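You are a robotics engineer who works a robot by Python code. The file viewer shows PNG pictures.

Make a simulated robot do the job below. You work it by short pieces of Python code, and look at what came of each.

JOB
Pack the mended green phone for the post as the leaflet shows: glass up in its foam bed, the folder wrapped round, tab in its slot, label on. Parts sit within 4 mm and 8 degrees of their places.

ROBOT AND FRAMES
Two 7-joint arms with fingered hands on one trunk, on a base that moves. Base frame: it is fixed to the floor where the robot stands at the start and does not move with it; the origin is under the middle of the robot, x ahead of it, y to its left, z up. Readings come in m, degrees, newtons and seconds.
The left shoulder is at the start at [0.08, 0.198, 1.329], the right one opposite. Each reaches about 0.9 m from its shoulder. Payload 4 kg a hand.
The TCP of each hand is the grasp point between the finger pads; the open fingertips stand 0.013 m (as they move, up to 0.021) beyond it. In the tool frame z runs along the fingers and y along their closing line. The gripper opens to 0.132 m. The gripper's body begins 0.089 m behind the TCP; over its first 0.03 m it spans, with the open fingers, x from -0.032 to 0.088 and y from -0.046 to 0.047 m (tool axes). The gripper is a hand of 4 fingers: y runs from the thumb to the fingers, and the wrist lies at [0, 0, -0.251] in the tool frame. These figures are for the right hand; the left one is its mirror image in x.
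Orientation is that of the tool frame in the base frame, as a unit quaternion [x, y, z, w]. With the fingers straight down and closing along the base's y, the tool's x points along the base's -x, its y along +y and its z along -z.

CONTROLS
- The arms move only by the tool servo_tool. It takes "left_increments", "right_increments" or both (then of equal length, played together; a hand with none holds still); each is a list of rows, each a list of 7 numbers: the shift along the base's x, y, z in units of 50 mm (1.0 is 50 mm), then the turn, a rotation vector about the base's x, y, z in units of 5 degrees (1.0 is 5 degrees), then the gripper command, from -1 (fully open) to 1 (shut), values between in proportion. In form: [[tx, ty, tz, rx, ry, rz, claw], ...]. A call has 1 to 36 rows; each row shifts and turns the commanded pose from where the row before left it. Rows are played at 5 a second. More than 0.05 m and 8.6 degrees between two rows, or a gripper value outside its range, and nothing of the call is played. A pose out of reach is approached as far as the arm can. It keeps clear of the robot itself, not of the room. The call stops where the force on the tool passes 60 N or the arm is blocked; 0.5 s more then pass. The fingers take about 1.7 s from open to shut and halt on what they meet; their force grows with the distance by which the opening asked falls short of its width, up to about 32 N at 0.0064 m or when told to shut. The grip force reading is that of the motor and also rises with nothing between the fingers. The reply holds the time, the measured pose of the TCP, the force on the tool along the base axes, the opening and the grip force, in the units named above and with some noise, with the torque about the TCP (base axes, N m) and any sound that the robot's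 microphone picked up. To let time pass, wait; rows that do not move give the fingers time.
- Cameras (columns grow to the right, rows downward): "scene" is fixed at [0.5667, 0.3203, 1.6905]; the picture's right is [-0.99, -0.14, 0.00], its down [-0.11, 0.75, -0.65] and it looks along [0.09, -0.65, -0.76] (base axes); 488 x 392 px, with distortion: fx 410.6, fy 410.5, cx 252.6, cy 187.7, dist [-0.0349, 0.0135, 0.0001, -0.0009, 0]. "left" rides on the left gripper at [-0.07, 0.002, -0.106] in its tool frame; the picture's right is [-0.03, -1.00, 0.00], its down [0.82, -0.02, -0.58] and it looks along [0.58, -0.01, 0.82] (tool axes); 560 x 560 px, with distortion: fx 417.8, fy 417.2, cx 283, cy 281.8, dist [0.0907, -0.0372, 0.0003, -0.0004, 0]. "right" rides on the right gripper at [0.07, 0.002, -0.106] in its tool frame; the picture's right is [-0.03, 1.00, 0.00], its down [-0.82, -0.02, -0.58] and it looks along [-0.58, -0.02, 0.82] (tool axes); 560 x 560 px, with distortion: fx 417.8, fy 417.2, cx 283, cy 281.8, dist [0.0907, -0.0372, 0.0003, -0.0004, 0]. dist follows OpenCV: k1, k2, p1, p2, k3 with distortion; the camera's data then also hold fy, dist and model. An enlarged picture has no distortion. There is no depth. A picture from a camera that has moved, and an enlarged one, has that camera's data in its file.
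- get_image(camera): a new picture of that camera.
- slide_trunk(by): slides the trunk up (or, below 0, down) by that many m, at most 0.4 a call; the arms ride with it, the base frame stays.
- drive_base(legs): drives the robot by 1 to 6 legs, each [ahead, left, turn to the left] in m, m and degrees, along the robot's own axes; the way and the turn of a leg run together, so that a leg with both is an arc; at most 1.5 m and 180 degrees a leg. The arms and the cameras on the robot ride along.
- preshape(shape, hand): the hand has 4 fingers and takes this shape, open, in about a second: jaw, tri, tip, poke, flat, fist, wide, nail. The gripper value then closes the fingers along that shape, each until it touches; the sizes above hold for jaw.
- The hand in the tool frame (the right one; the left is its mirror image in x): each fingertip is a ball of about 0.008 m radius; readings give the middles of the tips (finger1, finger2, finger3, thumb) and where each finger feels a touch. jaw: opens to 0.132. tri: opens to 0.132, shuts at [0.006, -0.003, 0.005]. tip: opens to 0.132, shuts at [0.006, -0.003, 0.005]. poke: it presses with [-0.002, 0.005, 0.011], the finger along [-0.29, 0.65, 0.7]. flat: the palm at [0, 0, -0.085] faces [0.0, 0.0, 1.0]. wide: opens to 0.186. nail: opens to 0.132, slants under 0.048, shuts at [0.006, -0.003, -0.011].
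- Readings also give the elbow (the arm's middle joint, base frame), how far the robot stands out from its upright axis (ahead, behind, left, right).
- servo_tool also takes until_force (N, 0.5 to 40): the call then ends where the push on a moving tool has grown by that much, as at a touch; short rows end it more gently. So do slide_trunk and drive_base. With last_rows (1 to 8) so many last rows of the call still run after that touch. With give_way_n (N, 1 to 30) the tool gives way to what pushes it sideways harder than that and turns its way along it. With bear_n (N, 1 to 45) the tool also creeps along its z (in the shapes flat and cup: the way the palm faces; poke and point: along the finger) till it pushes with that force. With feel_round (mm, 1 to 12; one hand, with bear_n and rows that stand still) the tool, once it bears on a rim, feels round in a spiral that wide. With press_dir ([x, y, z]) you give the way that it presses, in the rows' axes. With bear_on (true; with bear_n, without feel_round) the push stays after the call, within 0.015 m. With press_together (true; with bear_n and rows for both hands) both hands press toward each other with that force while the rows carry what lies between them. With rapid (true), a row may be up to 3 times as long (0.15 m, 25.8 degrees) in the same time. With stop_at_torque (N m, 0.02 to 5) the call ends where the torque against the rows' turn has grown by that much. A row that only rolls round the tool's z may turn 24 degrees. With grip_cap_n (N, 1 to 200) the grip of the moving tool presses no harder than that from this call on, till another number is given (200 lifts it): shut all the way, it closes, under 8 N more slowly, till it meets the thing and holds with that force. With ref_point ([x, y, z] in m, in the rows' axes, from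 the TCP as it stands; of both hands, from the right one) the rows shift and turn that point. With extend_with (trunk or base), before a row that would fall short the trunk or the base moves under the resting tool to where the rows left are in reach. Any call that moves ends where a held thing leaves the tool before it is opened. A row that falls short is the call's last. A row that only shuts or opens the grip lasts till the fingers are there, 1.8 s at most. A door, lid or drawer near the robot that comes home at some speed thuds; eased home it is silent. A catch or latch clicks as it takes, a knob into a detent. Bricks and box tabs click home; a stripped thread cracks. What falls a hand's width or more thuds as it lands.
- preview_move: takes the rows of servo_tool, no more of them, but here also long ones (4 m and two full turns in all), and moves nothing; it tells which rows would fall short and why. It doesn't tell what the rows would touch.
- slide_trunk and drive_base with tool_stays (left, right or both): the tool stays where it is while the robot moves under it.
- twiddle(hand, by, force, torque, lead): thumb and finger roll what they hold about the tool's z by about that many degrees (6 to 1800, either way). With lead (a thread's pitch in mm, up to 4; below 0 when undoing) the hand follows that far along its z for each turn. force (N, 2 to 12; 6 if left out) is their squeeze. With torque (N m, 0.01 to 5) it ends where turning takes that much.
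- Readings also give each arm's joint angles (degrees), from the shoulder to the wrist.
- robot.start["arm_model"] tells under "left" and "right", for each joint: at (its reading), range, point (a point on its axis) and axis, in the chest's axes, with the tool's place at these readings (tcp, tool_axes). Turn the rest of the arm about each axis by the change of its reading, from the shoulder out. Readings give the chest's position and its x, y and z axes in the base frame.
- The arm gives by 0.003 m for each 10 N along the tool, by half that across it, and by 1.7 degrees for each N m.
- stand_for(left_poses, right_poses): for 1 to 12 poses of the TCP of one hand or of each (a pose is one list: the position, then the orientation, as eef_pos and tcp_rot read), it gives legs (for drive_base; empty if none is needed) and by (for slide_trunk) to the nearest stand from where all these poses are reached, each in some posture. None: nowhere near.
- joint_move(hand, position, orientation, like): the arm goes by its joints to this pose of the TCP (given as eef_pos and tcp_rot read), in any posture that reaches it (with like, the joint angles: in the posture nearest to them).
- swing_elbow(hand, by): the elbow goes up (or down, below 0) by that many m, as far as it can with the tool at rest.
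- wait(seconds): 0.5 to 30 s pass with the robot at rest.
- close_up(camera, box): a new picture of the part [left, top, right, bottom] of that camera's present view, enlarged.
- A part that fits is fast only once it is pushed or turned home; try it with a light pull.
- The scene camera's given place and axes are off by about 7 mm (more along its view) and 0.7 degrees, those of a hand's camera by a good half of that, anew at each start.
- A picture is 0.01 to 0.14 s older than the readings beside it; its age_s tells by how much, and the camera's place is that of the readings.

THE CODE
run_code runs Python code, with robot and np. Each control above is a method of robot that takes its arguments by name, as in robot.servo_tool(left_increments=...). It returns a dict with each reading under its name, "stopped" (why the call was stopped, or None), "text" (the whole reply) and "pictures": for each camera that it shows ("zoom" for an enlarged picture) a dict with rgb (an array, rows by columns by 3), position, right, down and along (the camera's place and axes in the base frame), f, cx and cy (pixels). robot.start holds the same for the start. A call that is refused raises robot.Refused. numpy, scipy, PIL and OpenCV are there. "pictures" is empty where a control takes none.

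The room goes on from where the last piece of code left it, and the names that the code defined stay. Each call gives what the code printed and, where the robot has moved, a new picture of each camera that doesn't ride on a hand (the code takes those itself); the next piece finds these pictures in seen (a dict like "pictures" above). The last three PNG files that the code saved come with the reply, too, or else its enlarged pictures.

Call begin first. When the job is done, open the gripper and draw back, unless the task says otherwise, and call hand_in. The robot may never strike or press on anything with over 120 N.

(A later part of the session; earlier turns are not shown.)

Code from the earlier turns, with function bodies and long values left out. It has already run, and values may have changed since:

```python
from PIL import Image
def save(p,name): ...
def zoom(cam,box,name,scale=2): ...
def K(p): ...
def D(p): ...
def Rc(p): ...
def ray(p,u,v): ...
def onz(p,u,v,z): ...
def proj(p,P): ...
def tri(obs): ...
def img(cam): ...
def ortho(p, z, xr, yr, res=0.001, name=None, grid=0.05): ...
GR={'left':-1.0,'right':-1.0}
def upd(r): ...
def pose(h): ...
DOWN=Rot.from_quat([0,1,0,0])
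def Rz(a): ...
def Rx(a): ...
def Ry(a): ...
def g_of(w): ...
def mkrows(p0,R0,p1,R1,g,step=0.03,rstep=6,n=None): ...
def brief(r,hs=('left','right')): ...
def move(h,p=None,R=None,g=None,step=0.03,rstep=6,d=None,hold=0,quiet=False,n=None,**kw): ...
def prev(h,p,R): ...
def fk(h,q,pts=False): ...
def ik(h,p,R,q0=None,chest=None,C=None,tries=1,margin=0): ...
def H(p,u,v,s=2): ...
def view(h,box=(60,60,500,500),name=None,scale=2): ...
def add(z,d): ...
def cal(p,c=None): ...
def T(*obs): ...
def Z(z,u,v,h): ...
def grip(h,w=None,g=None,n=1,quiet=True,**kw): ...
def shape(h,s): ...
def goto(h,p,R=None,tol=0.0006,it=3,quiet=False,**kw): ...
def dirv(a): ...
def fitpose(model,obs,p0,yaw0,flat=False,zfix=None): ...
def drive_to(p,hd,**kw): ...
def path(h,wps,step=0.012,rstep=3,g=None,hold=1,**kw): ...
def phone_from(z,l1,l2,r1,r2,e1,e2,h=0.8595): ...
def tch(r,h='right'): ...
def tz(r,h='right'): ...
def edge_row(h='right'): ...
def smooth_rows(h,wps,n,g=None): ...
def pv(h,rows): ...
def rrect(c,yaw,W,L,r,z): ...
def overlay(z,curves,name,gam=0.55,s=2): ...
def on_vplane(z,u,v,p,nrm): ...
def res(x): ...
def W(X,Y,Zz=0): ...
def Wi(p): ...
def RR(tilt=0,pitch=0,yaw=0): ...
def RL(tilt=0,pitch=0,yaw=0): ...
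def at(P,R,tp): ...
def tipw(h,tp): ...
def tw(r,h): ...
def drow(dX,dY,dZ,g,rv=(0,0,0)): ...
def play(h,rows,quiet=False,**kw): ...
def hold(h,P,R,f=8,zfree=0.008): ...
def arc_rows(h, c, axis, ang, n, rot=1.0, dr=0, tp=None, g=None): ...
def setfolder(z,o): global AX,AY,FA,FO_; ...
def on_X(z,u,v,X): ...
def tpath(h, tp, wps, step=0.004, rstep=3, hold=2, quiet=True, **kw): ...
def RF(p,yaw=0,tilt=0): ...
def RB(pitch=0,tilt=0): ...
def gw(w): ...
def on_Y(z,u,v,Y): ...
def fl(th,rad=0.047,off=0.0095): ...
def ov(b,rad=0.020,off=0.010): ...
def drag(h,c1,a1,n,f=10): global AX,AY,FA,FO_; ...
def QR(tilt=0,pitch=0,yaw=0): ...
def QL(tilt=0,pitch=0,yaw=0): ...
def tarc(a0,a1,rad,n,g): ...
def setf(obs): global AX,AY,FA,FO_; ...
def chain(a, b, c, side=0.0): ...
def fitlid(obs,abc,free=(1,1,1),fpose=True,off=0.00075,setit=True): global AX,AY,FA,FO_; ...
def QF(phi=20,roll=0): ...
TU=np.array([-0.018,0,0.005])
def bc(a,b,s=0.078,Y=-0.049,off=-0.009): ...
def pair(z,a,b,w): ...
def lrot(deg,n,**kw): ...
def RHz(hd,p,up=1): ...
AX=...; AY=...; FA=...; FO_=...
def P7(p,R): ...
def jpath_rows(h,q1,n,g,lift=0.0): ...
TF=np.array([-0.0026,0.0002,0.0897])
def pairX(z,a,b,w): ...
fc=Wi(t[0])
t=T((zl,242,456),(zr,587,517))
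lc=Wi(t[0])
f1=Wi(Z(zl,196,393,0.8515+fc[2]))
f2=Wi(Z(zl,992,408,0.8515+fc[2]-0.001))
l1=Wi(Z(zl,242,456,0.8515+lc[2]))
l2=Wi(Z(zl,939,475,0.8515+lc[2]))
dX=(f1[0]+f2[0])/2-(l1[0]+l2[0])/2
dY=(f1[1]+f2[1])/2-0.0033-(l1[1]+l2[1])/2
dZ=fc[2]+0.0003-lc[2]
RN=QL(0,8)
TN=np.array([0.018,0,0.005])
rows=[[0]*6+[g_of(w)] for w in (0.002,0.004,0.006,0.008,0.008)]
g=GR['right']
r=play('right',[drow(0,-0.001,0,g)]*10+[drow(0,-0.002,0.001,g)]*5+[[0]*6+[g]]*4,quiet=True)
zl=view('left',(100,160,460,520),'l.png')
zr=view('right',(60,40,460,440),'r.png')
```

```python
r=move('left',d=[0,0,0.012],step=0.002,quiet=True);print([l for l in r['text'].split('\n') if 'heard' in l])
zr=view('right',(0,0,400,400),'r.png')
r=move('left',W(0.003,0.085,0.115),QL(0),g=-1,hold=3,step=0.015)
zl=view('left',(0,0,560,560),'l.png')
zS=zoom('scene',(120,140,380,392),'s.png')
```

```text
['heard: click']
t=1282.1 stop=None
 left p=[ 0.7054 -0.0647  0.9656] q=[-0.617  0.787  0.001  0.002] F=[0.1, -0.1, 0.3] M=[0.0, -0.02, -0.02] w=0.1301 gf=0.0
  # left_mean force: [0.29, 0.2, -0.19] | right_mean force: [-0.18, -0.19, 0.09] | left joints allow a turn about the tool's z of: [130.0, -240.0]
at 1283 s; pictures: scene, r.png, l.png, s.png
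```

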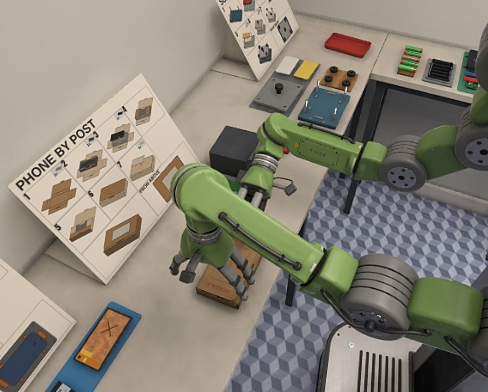

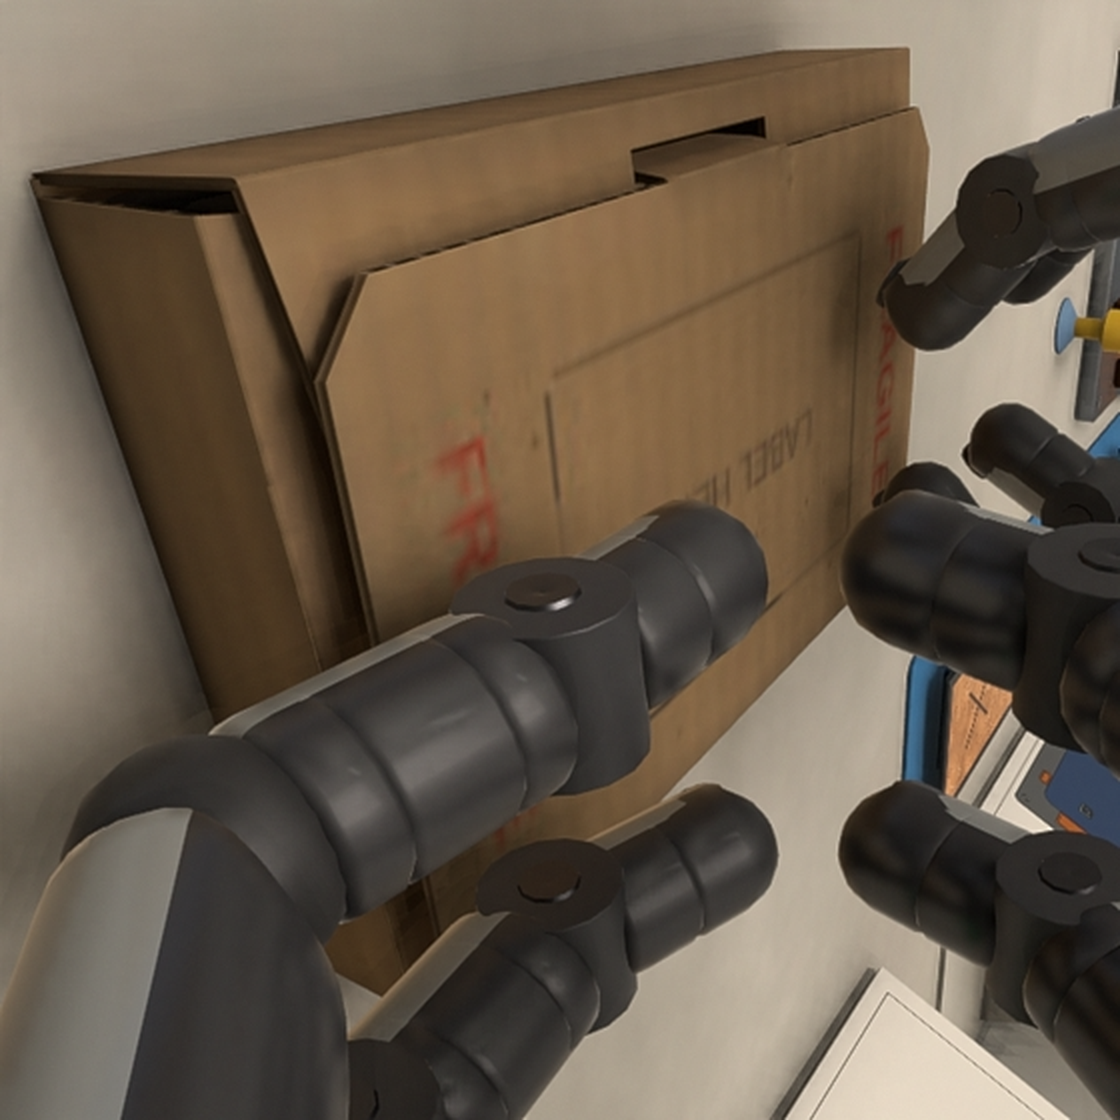

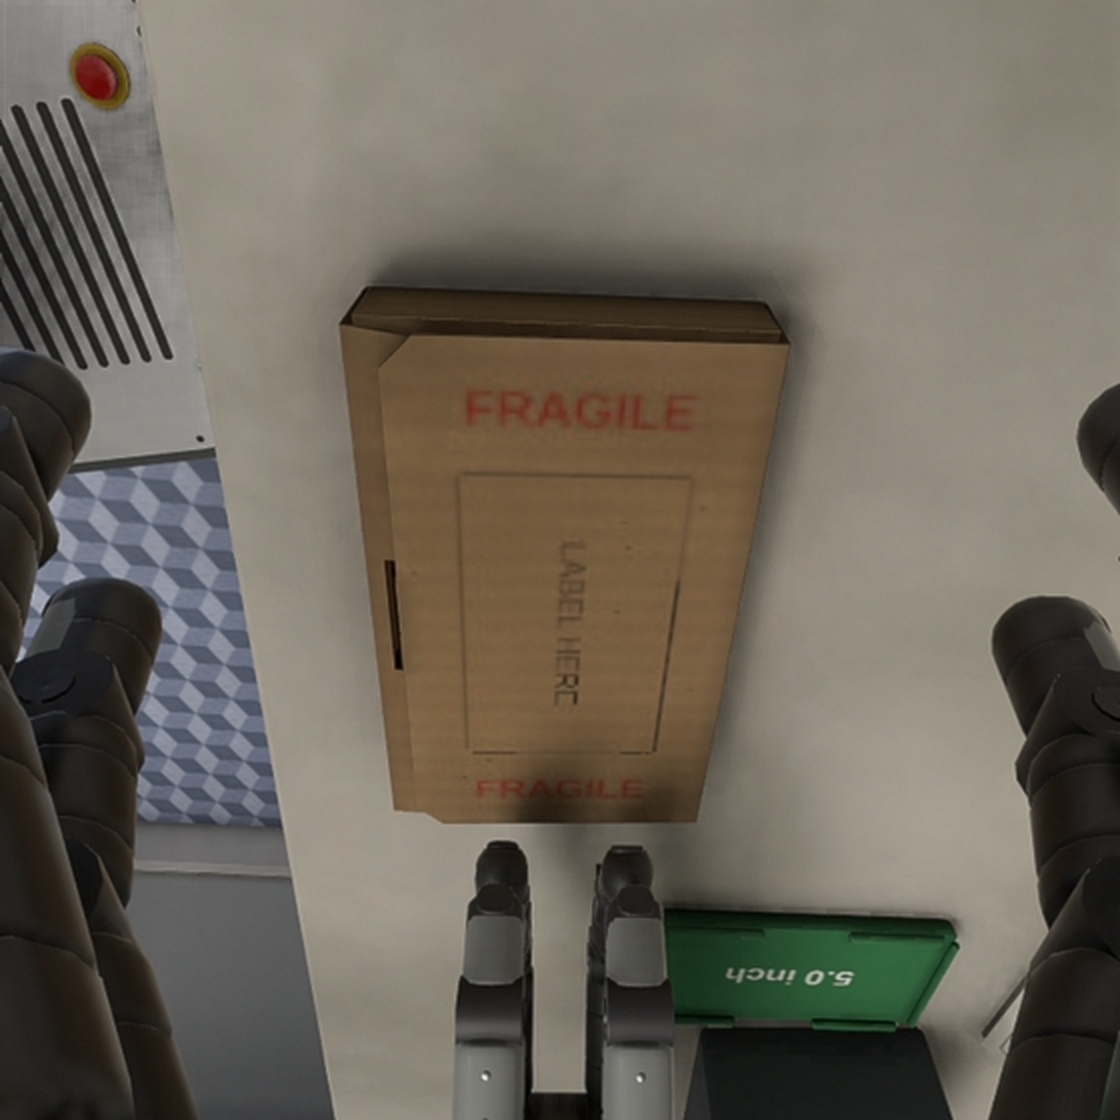

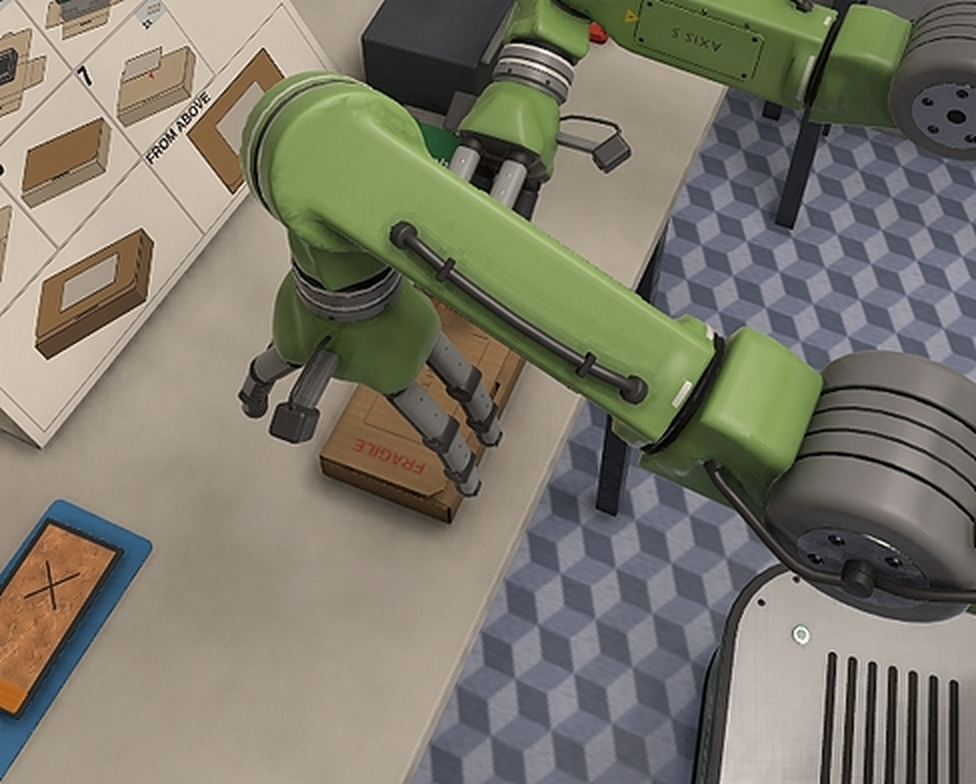

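```python
g=GR['right']
r=play('right',[drow(0,-0.008,0.008,g)]*6,quiet=True)
FA0=FA;FA=79.0;RQ=QF(20);FA=FA0
p0,R0=pose('right')
pm=np.array([0.655,-0.29,1.0]);Rm=RHz(78,60,1)
pe=np.array([0.64,-0.31,1.0])
rows=mkrows(p0,R0,pm,Rm,g_of(0.085),rstep=6,step=0.015)+mkrows(pm,Rm,pe,RQ,g_of(0.085),rstep=7)
p=pv('right',rows)
if 'every row' in p['text']:
    r=play('right',rows+[[0]*6+[g_of(0.085)]]*2,grip_cap_n=200);print(r['right_joint angles'],r['right_elbow'])
zr=view('right',(0,0,560,560),'r.png')
zS=zoom('scene',(0,0,488,392),'s.png')
```

```text
PREVIEW every row is in reach
right fingertips at the last pose, as now bent (base frame): [[0.625, -0.323, 0.989], [0.631, -0.29, 1.002], [0.655, -0.295, 1.002], [0.649, -0.328, 0.989]]
t=1288.6 stop=None
 right p=[ 0.6409 -0.3094  1.0014] q=[-0.626  0.759  0.116  0.133] F=[-0.1, 0.9, 0.2] M=[-0.01, -0.02, -0.01] w=0.0848 gf=0.0
  # left_mean force: [0.17, -0.07, 0.53] | right_mean force: [-0.46, 0.12, 0.34] | right joints allow a turn about the tool's z of: [290.0, -70.0]
[7.0, -12.2, 63.0, 68.5, 98.5, -165.1, -95.1] [0.3486, -0.3347, 1.1193]
at 1289 s; pictures: scene, r.png, s.png
```

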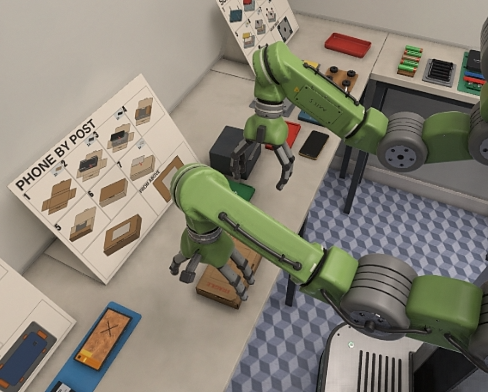

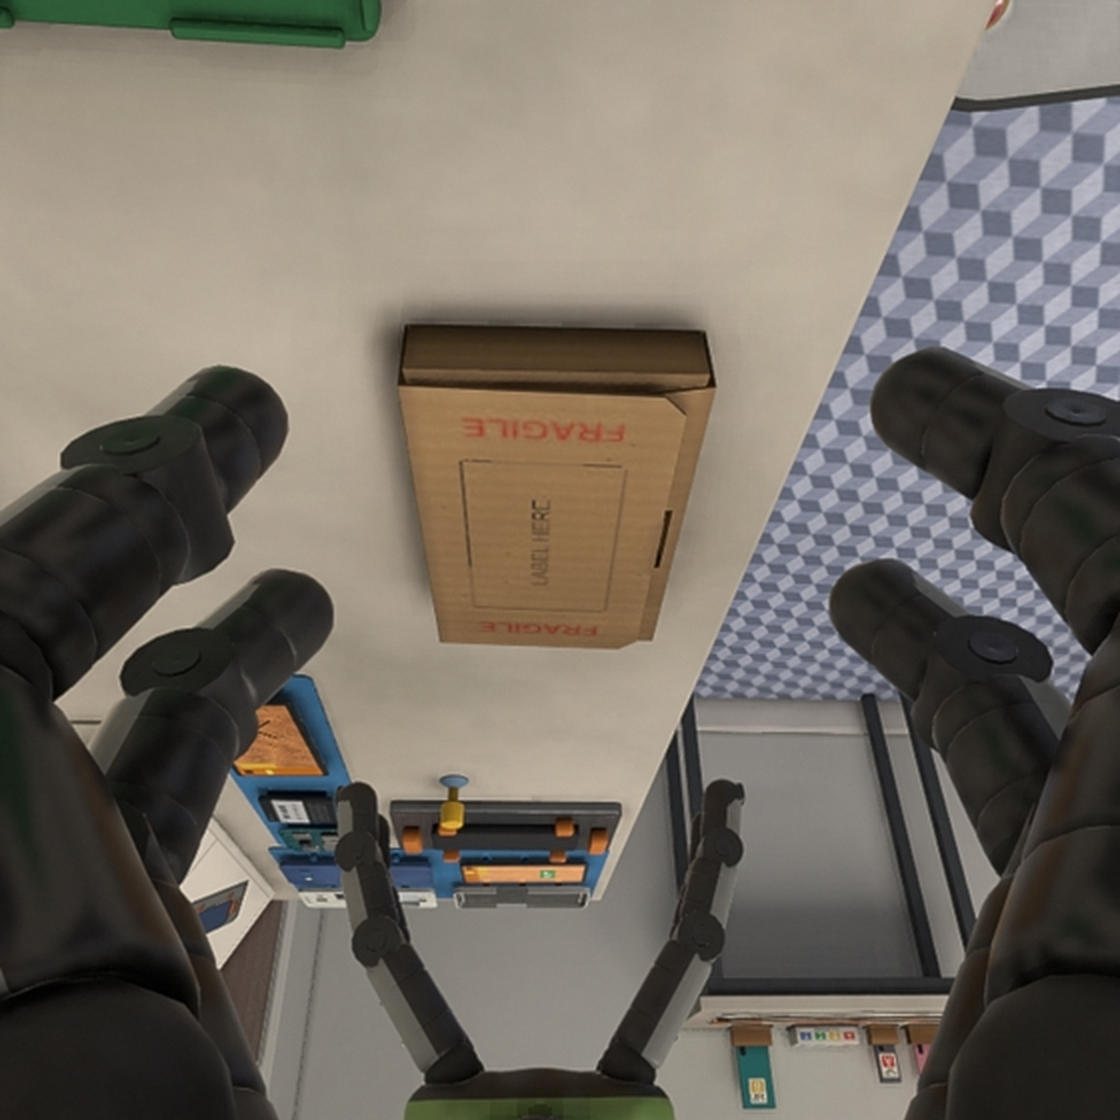

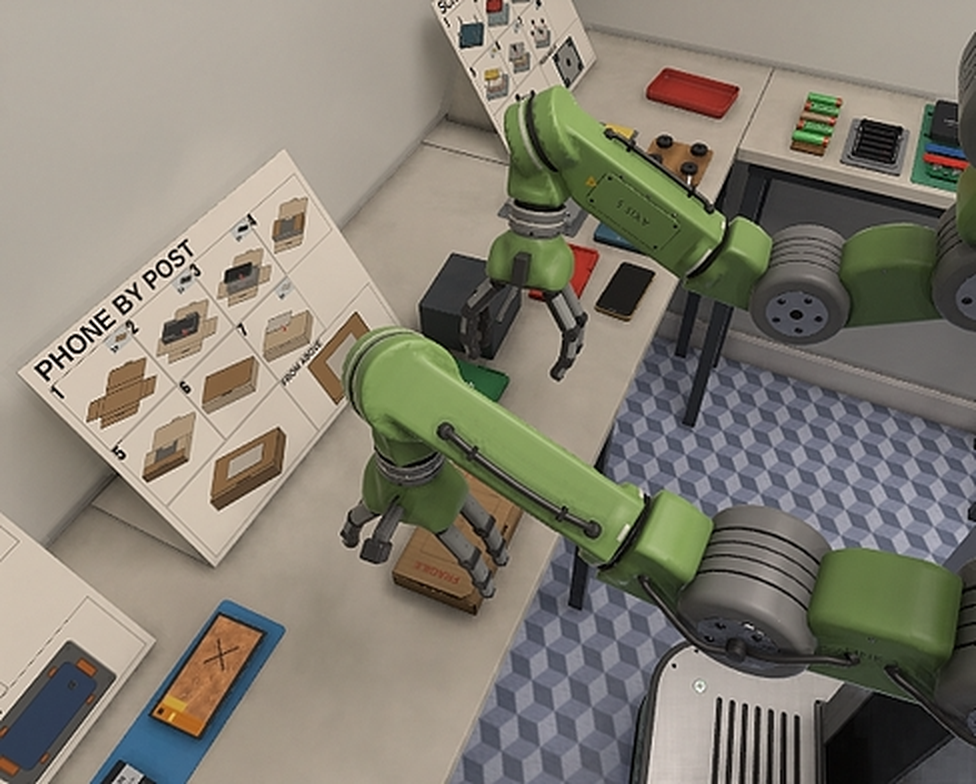

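```python
setf([(zl,'cl_bl',790,346),(zl,'cl_br',697,822),(zl,'cb_fl',368,287),(zl,'cb_bl',767,301)])
r=goto('left',W(-0.001,0,0.07),QL(0),quiet=True,it=1)
r=grip('left',0.122)
r=move('left',W(-0.001,0,0.021),QL(0),step=0.006,until_force=3,hold=2,quiet=True);tw(r,'left');print(r['stopped'])
def turnbox(c1,FA1):
    global FO_,FA,AX,AY
    rows=[[0]*6+[g_of(w)] for w in (0.115,0.11,0.105,0.101,0.097,0.094,0.092,0.092)]
    r=play('left',rows,quiet=True,grip_cap_n=6);tw(r,'left');print(r['left_grip_width'],r['left_grip_force'],[l for l in r['text'].split('\n') if 'heard' in l])
    p0,R0=pose('left');c1=np.array([c1[0],c1[1],0.8515])
    p1=c1+Rz(FA1).apply(Wi(p0));R1=Rz(FA1-FA)*R0
    rows=smooth_rows('left',[(p1,R1)],32)
    p=pv('left',rows)
    if 'every row' in p['text'] and r['left_grip_force']>2:
        r=play('left',rows+[[0]*6+[GR['left']]]*2,quiet=True)
        FO_=c1;FA=FA1;AX=dirv(FA);AY=dirv(FA+90)
        tw(r,'left');print(r['stopped'],[l for l in r['text'].split('\n') if 'heard' in l])
    rows=[[0]*6+[g_of(w)] for w in (0.1,0.104,0.11,0.118,0.124,0.124)]
    r=play('left',rows,quiet=True,grip_cap_n=200);print([l for l in r['text'].split('\n') if 'heard' in l])
    return move('left',W(0,0,0.075),step=0.015,quiet=True)
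r=turnbox((0.68,-0.155),79.0)
r=move('left',W(0,0.045,0.115),QL(0),hold=2)
r=upd(robot.drive_base(legs=[[0.05,0,0]]));print(r['robot x, y, heading'])
r=move('left',W(0,0.045,0.115),QL(0),hold=2)
zl=view('left',(60,0,500,440),'l.png')
```

```text
pose [ 0.6827 -0.1456  0.8515] [-13.7986   0.      -0.    ] rms px 1.37
  tips [[-69.6, 19.1, 13.9], [-70.6, -17.6, 14.6], [66.6, -17.5, 15.0], [69.1, 18.3, 15.9]]
  touch [None, None, None, None] F [-0.15, -0.33, -0.14]
None
  tips [[-58.4, 19.1, 12.6], [-58.0, -16.2, 13.2], [56.3, -16.6, 15.1], [56.3, 19.0, 14.3]]
  touch [[-51.1, 18.9, 11.2], [-51.6, -16.4, 13.6], [49.8, -16.7, 14.3], [50.8, 19.0, 13.9]] F [0.04, -0.02, 0.11]
0.1012 5.8 ['heard: click']
PREVIEW every row is in reach
left fingertips at the last pose, as now bent (base frame): [[0.649, -0.209, 0.865], [0.685, -0.216, 0.866], [0.707, -0.104, 0.867], [0.671, -0.097, 0.867]]
  tips [[-57.7, 19.4, 13.1], [-57.5, -15.9, 13.6], [56.8, -16.9, 15.6], [57.0, 18.7, 14.9]]
  touch [[-50.3, 19.6, 13.4], [-51.7, -16.6, 13.7], [50.4, -17.2, 14.6], [50.8, 18.7, 15.0]] F [0.07, 0.2, 0.21]
None []
['heard: click']
t=1309.7 stop=None
 left p=[ 0.6353 -0.1465  0.9675] q=[ 0.996 -0.094 -0.001 -0.003] F=[0.5, 0.3, -0.4] M=[-0.01, -0.01, 0.02] w=0.1244 gf=0.1
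  # left_mean force: [-0.47, 0.06, 0.21] | right_mean force: [0.06, 0.03, 0.23] | left joints allow a turn about the tool's z of: [240.0, -130.0]
[0.225, -0.1077, -5.6]
t=1313.2 stop=None
 left p=[ 0.6315 -0.1474  0.9682] q=[ 0.996 -0.094  0.    -0.003] F=[0.4, 0.1, -0.4] M=[0.02, 0.02, -0.01] w=0.1244 gf=0.0
  # left_mean force: [-0.21, -0.07, -0.1] | right_mean force: [-0.2, 0.0, 0.16] | left joints allow a turn about the tool's z of: [240.0, -130.0]
at 1314 s; pictures: scene, l.png
```

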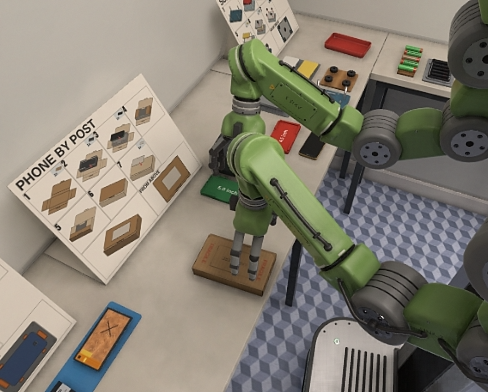

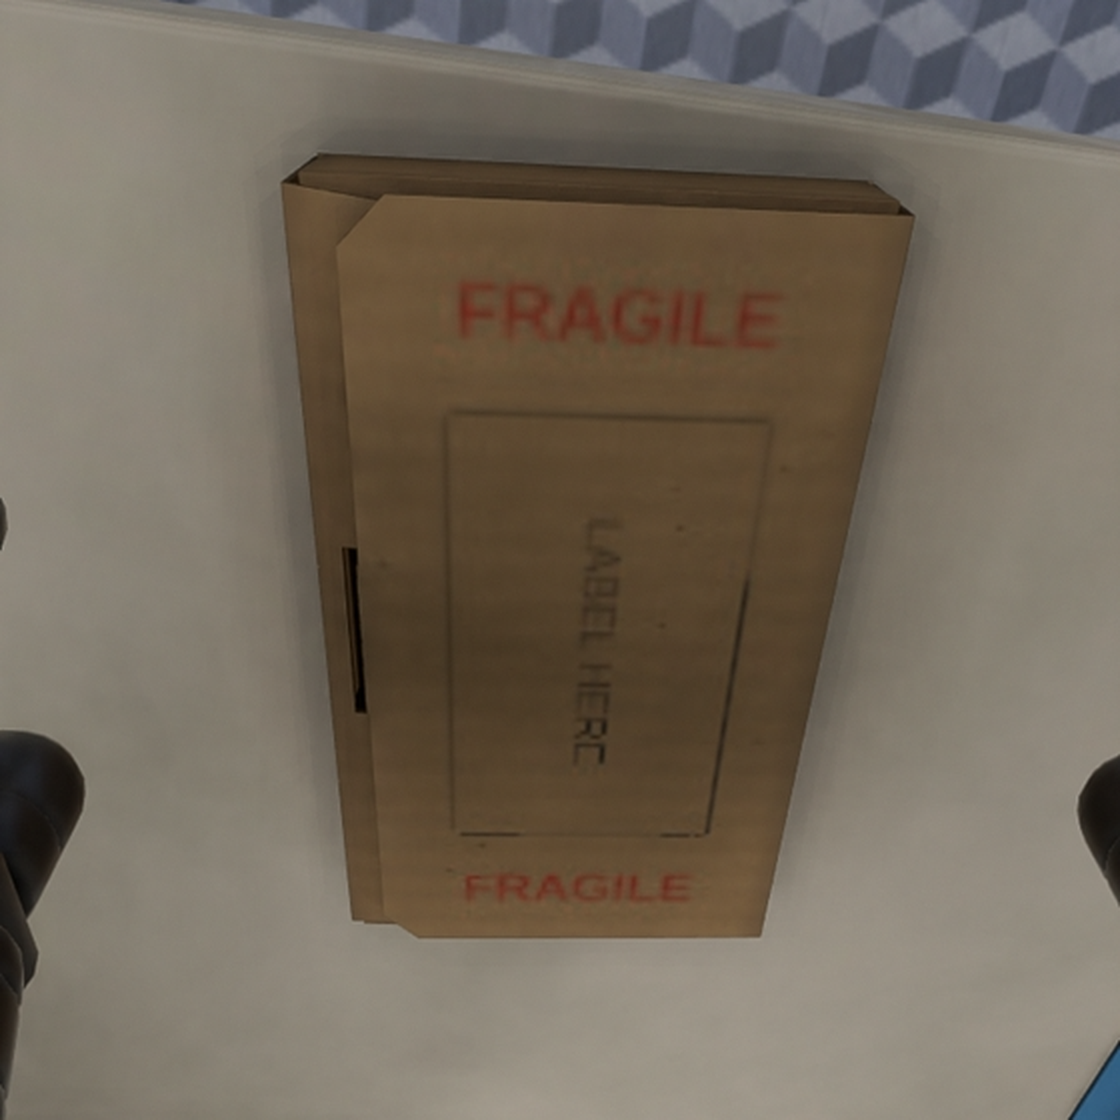

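```python
setf([(zl,'cl_bl',915,216),(zl,'cl_br',761,937),(zl,'cb_fl',320,154),(zl,'cb_bl',869,181)])
def QW(phi=0): return Rz(FA)*Ry(phi)*DOWN
r=move('left',W(-0.005,0,0.10),QW(0),hold=1,quiet=True)
shape('left','wide')
r=grip('left',g=gw(0.18),n=2);tw(r,'left');print(r['left_fingertips'],r['left_grip_width'])
RQ=QF(22)
r=tpath('right',TU,[((-0.10,0,0.10),RQ),((-0.062,0,0.06),RQ)],step=0.015);print(r['right_joint angles'])
zr=view('right',(0,100,560,560),'r.png')
zl=view('left',(0,0,560,560),'l.png')
```

```text
pose [ 0.6784 -0.1554  0.8515] [78.9046  0.     -0.    ] rms px 1.67
  tips [[15.1, 96.9, 109.5], [-21.6, 96.9, 109.5], [-22.3, -98.7, 106.5], [13.5, -99.7, 109.2]]
  touch [None, None, None, None] F [0.08, 0.19, 0.11]
[[-0.0185, 0.0981, -0.0102], [0.0182, 0.0979, -0.01], [0.0177, -0.0977, -0.0088], [-0.0181, -0.0985, -0.0117]] 0.1803
  tips [[-95.3, 48.5, 45.4], [-61.7, 48.1, 58.8], [-60.6, -51.4, 58.0], [-95.1, -51.8, 45.5]]
  touch [None, None, None, None] F [0.9, 0.15, -0.05]
[-3.6, -11.4, 35.1, 89.1, 75.1, -137.9, -110.6]
at 1323 s; pictures: scene, r.png, l.png
```

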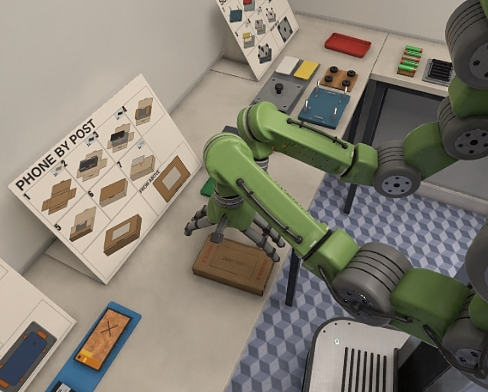

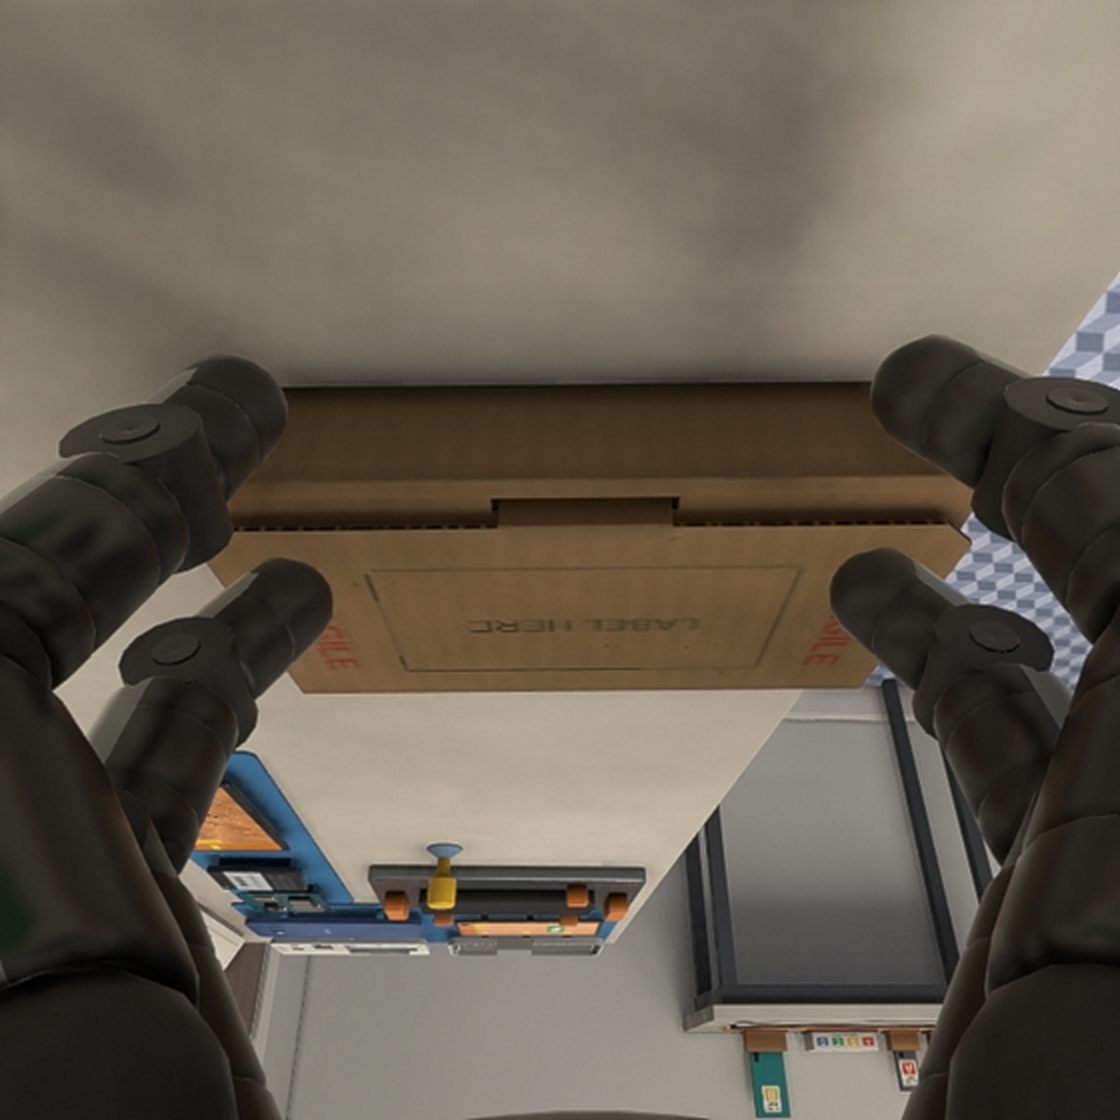

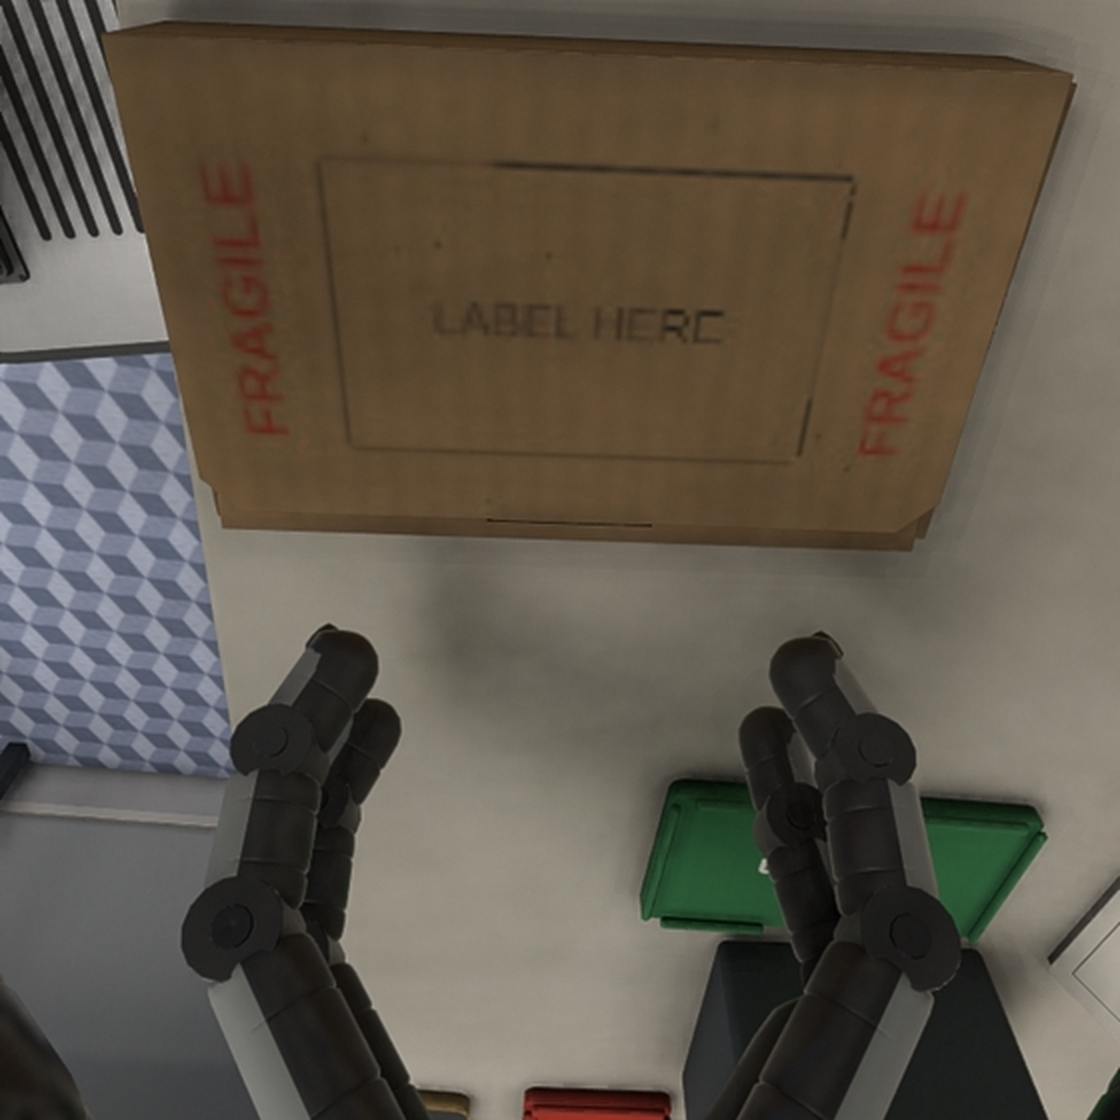

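```python
r=upd(robot.wait(seconds=0.5))
print(r['text'])
for c in ['scene','left','right']:
    im=robot.get_image(camera=c)['pictures'][c]
    Image.fromarray(np.asarray(im['rgb']).astype('uint8')).resize((im['rgb'].shape[1]*2,im['rgb'].shape[0]*2),Image.LANCZOS).save(f'{c}.png')
tw(r,'left');tw(r,'right')
```

```text
t: 1323.0
left_eef_pos: [0.6786, -0.1594, 0.95]
left_tcp_rot: [-0.633, 0.774, 0.002, -0.005]
left_force: [1.1, -0.9, 0.0]
left_mean force: [0.27, 0.17, -0.19]
left_moment: [-0.03, 0.03, -0.01]
left_grip_width: 0.1802
left_grip_force: 0.1
left_shape: wide
left_fingertips: [[-0.0185, 0.0981, -0.0102], [0.0182, 0.0979, -0.01], [0.0183, -0.0982, -0.01], [-0.0181, -0.0985, -0.0117]]
left_joint angles: [-28.0, -10.1, 66.5, 53.2, 125.1, 141.9, -33.0]
left_elbow: [0.4287, 0.0047, 1.1337]
right_eef_pos: [0.6644, -0.2348, 0.9086]
right_tcp_rot: [-0.624, 0.758, 0.121, 0.146]
right_force: [0.1, -0.9, 0.0]
right_mean force: [-0.32, 0.34, -0.32]
right_moment: [0.02, -0.01, 0.0]
right_grip_width: 0.0848
right_grip_force: 0.0
right_shape: jaw
right_fingertips: [[0.0181, 0.0501, 0.0053], [-0.0181, 0.0496, 0.0053], [-0.0186, -0.0499, 0.006], [0.0181, -0.0502, 0.0049]]
right_joint angles: [-3.5, -11.5, 35.1, 89.2, 75.1, -137.9, -110.7]
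right_elbow: [0.3474, -0.3136, 1.0598]
trunk travel left (down, up): [-0.772, 0.068]
robot x, y, heading: [0.2247, -0.1077, -5.6]
stands out: [0.57, 0.275, 0.289, 0.275]
chest position: [0.2231, -0.1089, 1.3635]
chest axes: [[0.9952, -0.0979, -0.0019], [0.0979, 0.9952, 0.0004], [0.0018, -0.0006, 1.0]]
  tips [[15.3, 96.9, 109.5], [-21.4, 96.9, 109.5], [-22.7, -99.2, 107.7], [13.7, -99.7, 109.2]]
  touch [None, None, None, None] F [0.27, 0.17, -0.19]
  tips [[-95.5, 48.5, 45.5], [-61.9, 48.0, 59.0], [-61.1, -51.5, 58.4], [-95.5, -51.8, 45.8]]
  touch [None, None, None, None] F [-0.32, 0.34, -0.32]
at 1323 s; pictures: scene, scene.png, left.png, right.png
```

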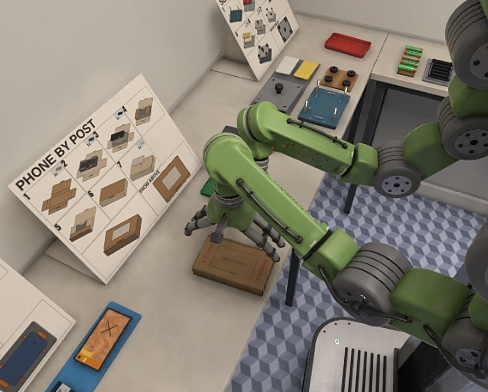

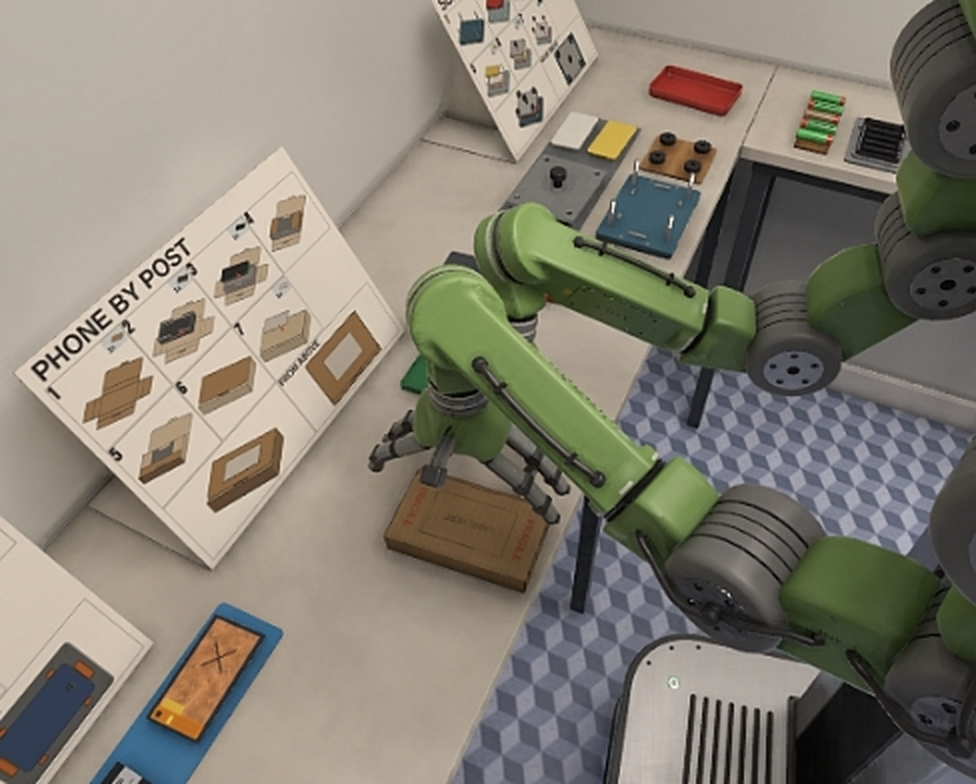

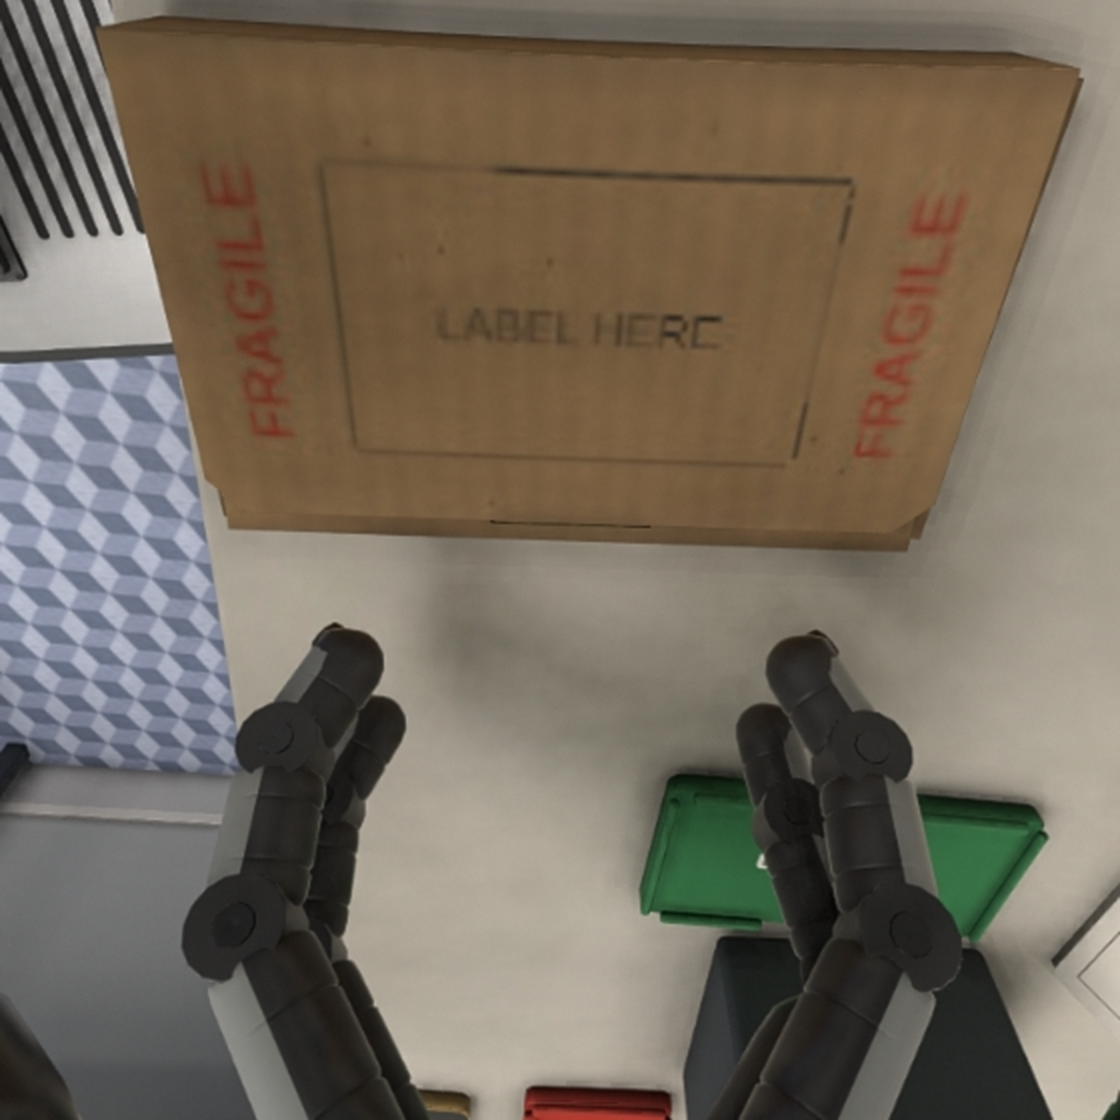

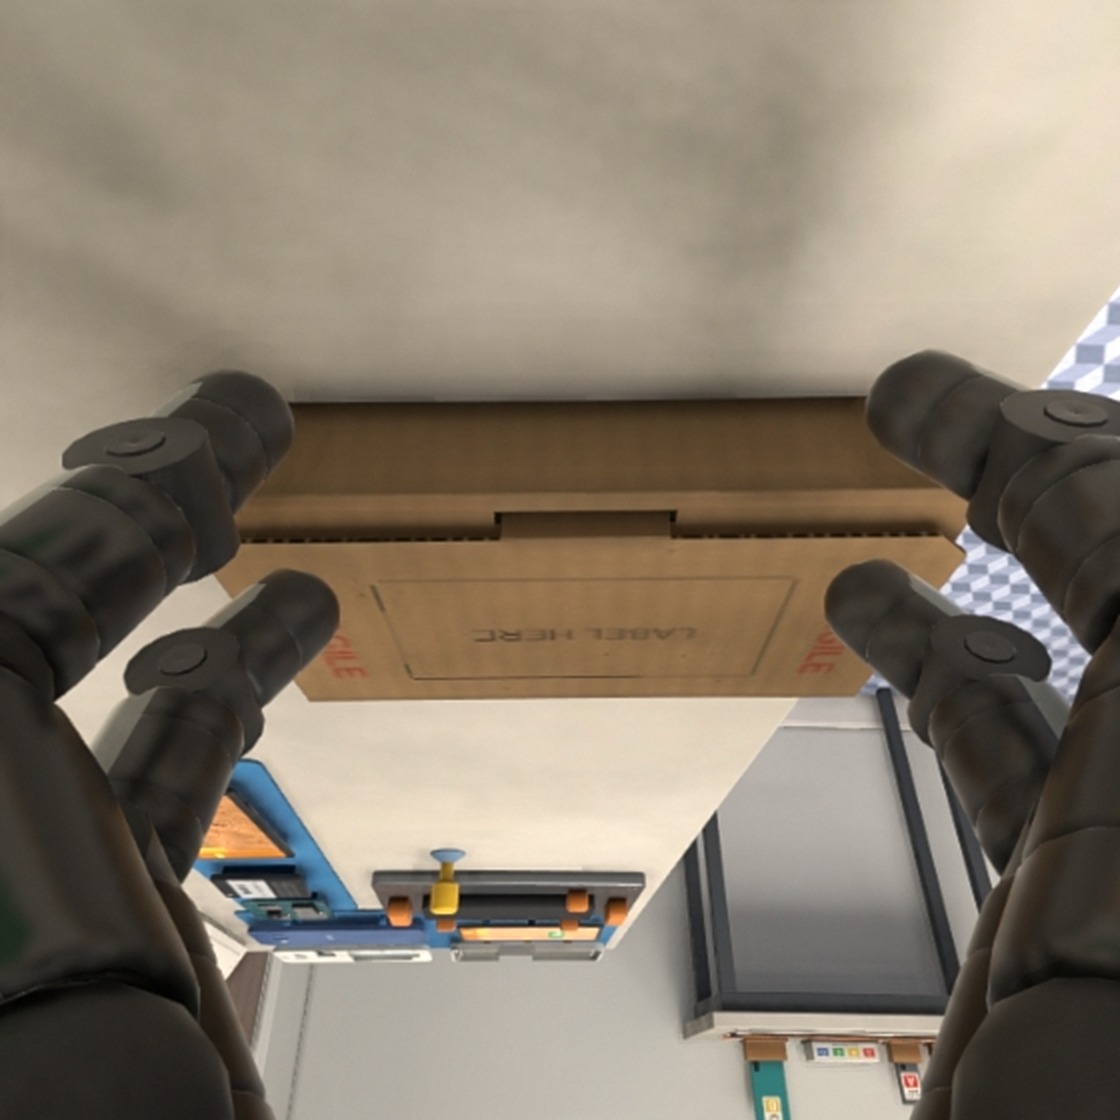

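```python
import os,glob,time
fs=sorted(glob.glob('*.png'),key=os.path.getmtime)
print(os.getcwd(),[(f,int(time.time()-os.path.getmtime(f))) for f in fs])
zs={k:v for k,v in globals().items() if isinstance(v,dict) and 'rgb' in v}
print([(k,v.get('hand'),np.round(v['position'],3).tolist()) for k,v in zs.items()])
zz=view('left',(140,40,460,280),'a.png')
```

```text
/workdir/runs/start0 [('c.png', 2705), ('b.png', 2611), ('a.png', 2494), ('o.png', 2440), ('l2.png', 1791), ('r2.png', 919), ('r0.png', 515), ('l0.png', 287), ('s.png', 146), ('r.png', 69), ('l.png', 67), ('scene.png', 24), ('left.png', 22), ('right.png', 20)]
[('z', 'right', [0.476, -0.507, 1.155]), ('L0', None, [0.64, -0.076, 1.092]), ('S0', 'scene', [0.567, 0.32, 1.69]), ('zs', 'scene', [0.567, 0.32, 1.69]), ('S1', 'scene', [0.567, 0.32, 1.69]), ('zf', 'scene', [0.567, 0.32, 1.69]), ('zb', 'right', [0.38, -0.378, 1.157]), ('zl', 'left', [0.691, -0.091, 1.056]), ('R2', 'right', [0.476, -0.507, 1.155]), ('zp', 'right', [0.476, -0.507, 1.155]), ('zq', 'right', [0.476, -0.507, 1.155]), ('R3', 'right', [0.49, -0.146, 1.108]), ('zA', 'right', [0.572, -0.458, 1.079]), ('R4', 'right', [0.616, -0.318, 1.096]), ('zB', 'right', [0.636, -0.379, 1.088]), ('zC', 'right', [0.676, -0.013, 1.096]), ('zD', 'right', [0.561, -0.143, 1.06]), ('zE', 'right', [0.47, -0.343, 1.087]), ('zF', 'right', [0.542, -0.498, 1.068]), ('zg', 'scene', [0.567, 0.32, 1.69]), ('zG', 'right', [0.54, -0.495, 1.009]), ('zH', 'right', [0.664, -0.268, 0.985]), ('zs2', 'scene', [0.567, 0.32, 1.69]), ('zI', 'right', [0.665, -0.266, 0.973]), ('zJ', 'right', [0.666, -0.268, 1.075]), ('R5', 'right', [0.479, -0.379, 1.095]), ('S2', 'scene', [0.567, 0.32, 1.69]), ('zK', 'right', [0.479, -0.379, 1.095]), ('zL', 'left', [0.555, -0.07, 1.096]), ('zM', 'scene',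 [0.567, 0.32, 1.69]), ('zN', 'right', [0.711, -0.66, 1.076]), ('zO', 'right', [0.83, -0.742, 1.047]), ('zP', 'right', [0.612, -0.14, 0.989]), ('zz', 'left', [0.803, -0.02, 0.971]), ('I1', None, [0.841, -0.688, 0.976]), ('zQ', 'right', [0.521, -0.13, 0.971]), ('zL1', 'left', [0.532, -0.135, 1.089]), ('zL2', 'left', [0.68, 0.026, 1.082]), ('zL3', 'left', [0.622, -0.249, 1.082]), ('zR', 'left', [0.556, -0.07, 1.096]), ('zS', None, [0.567, 0.32, 1.69]), ('zz2', 'scene', [0.567, 0.32, 1.69]), ('zr', 'right', [0.641, -0.338, 0.982]), ('zs3', None, [0.567, 0.32, 1.69]), ('S3', None, [0.567, 0.32, 1.69]), ('z0', 'left', [0.867, -0.13, 0.969]), ('zl2', 'left', [0.668, 0.063, 0.982]), ('zr2', 'right', [0.637, -0.33, 0.958]), ('zl0', 'left', [0.708, -0.037, 1.016]), ('zr0', 'right', [0.558, -0.384, 0.925]), ('im', None, [0.641, -0.338, 0.982])]
at 1324 s; pictures: scene, a.png
```

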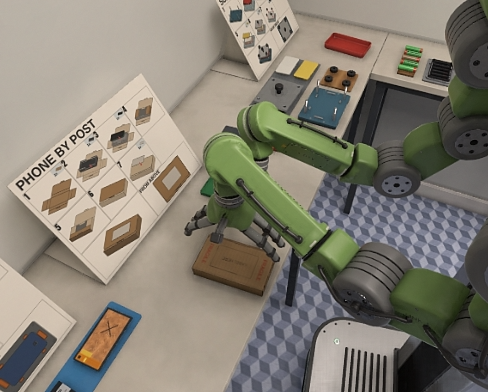

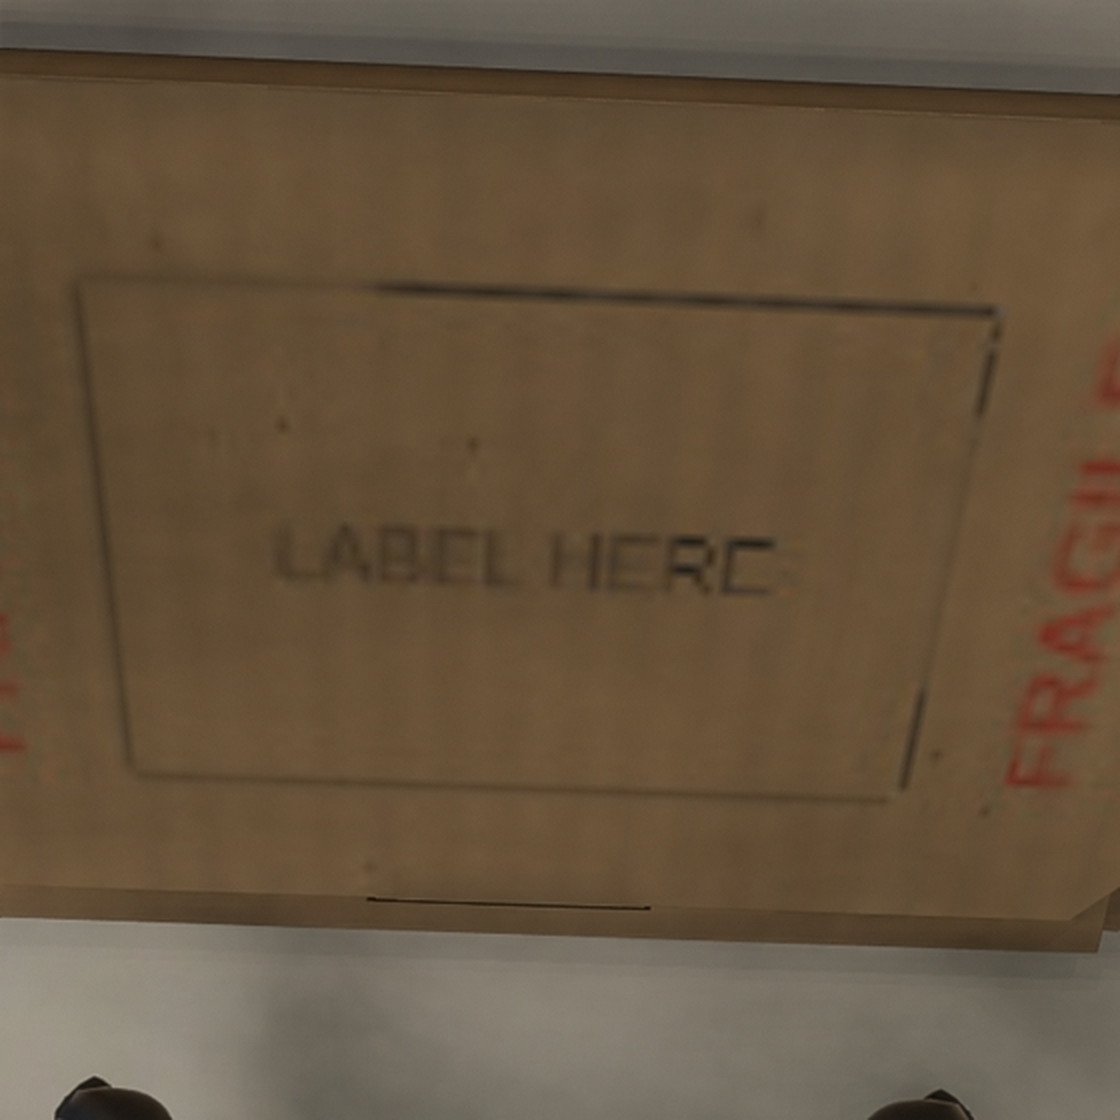

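```python
ims=[np.asarray(globals()[k]['rgb']).astype('uint8') for k in ['zl2','zr2','z0','zl']]
print([i.shape for i in ims])
ims=[np.asarray(Image.fromarray(i).resize((560,560))) for i in ims]
Image.fromarray(np.vstack([np.hstack(ims[:2]),np.hstack(ims[2:])])).save('m.png')
```

```text
[(560, 560, 3), (560, 560, 3), (560, 560, 3), (560, 560, 3)]
at 1324 s; pictures: m.png
```

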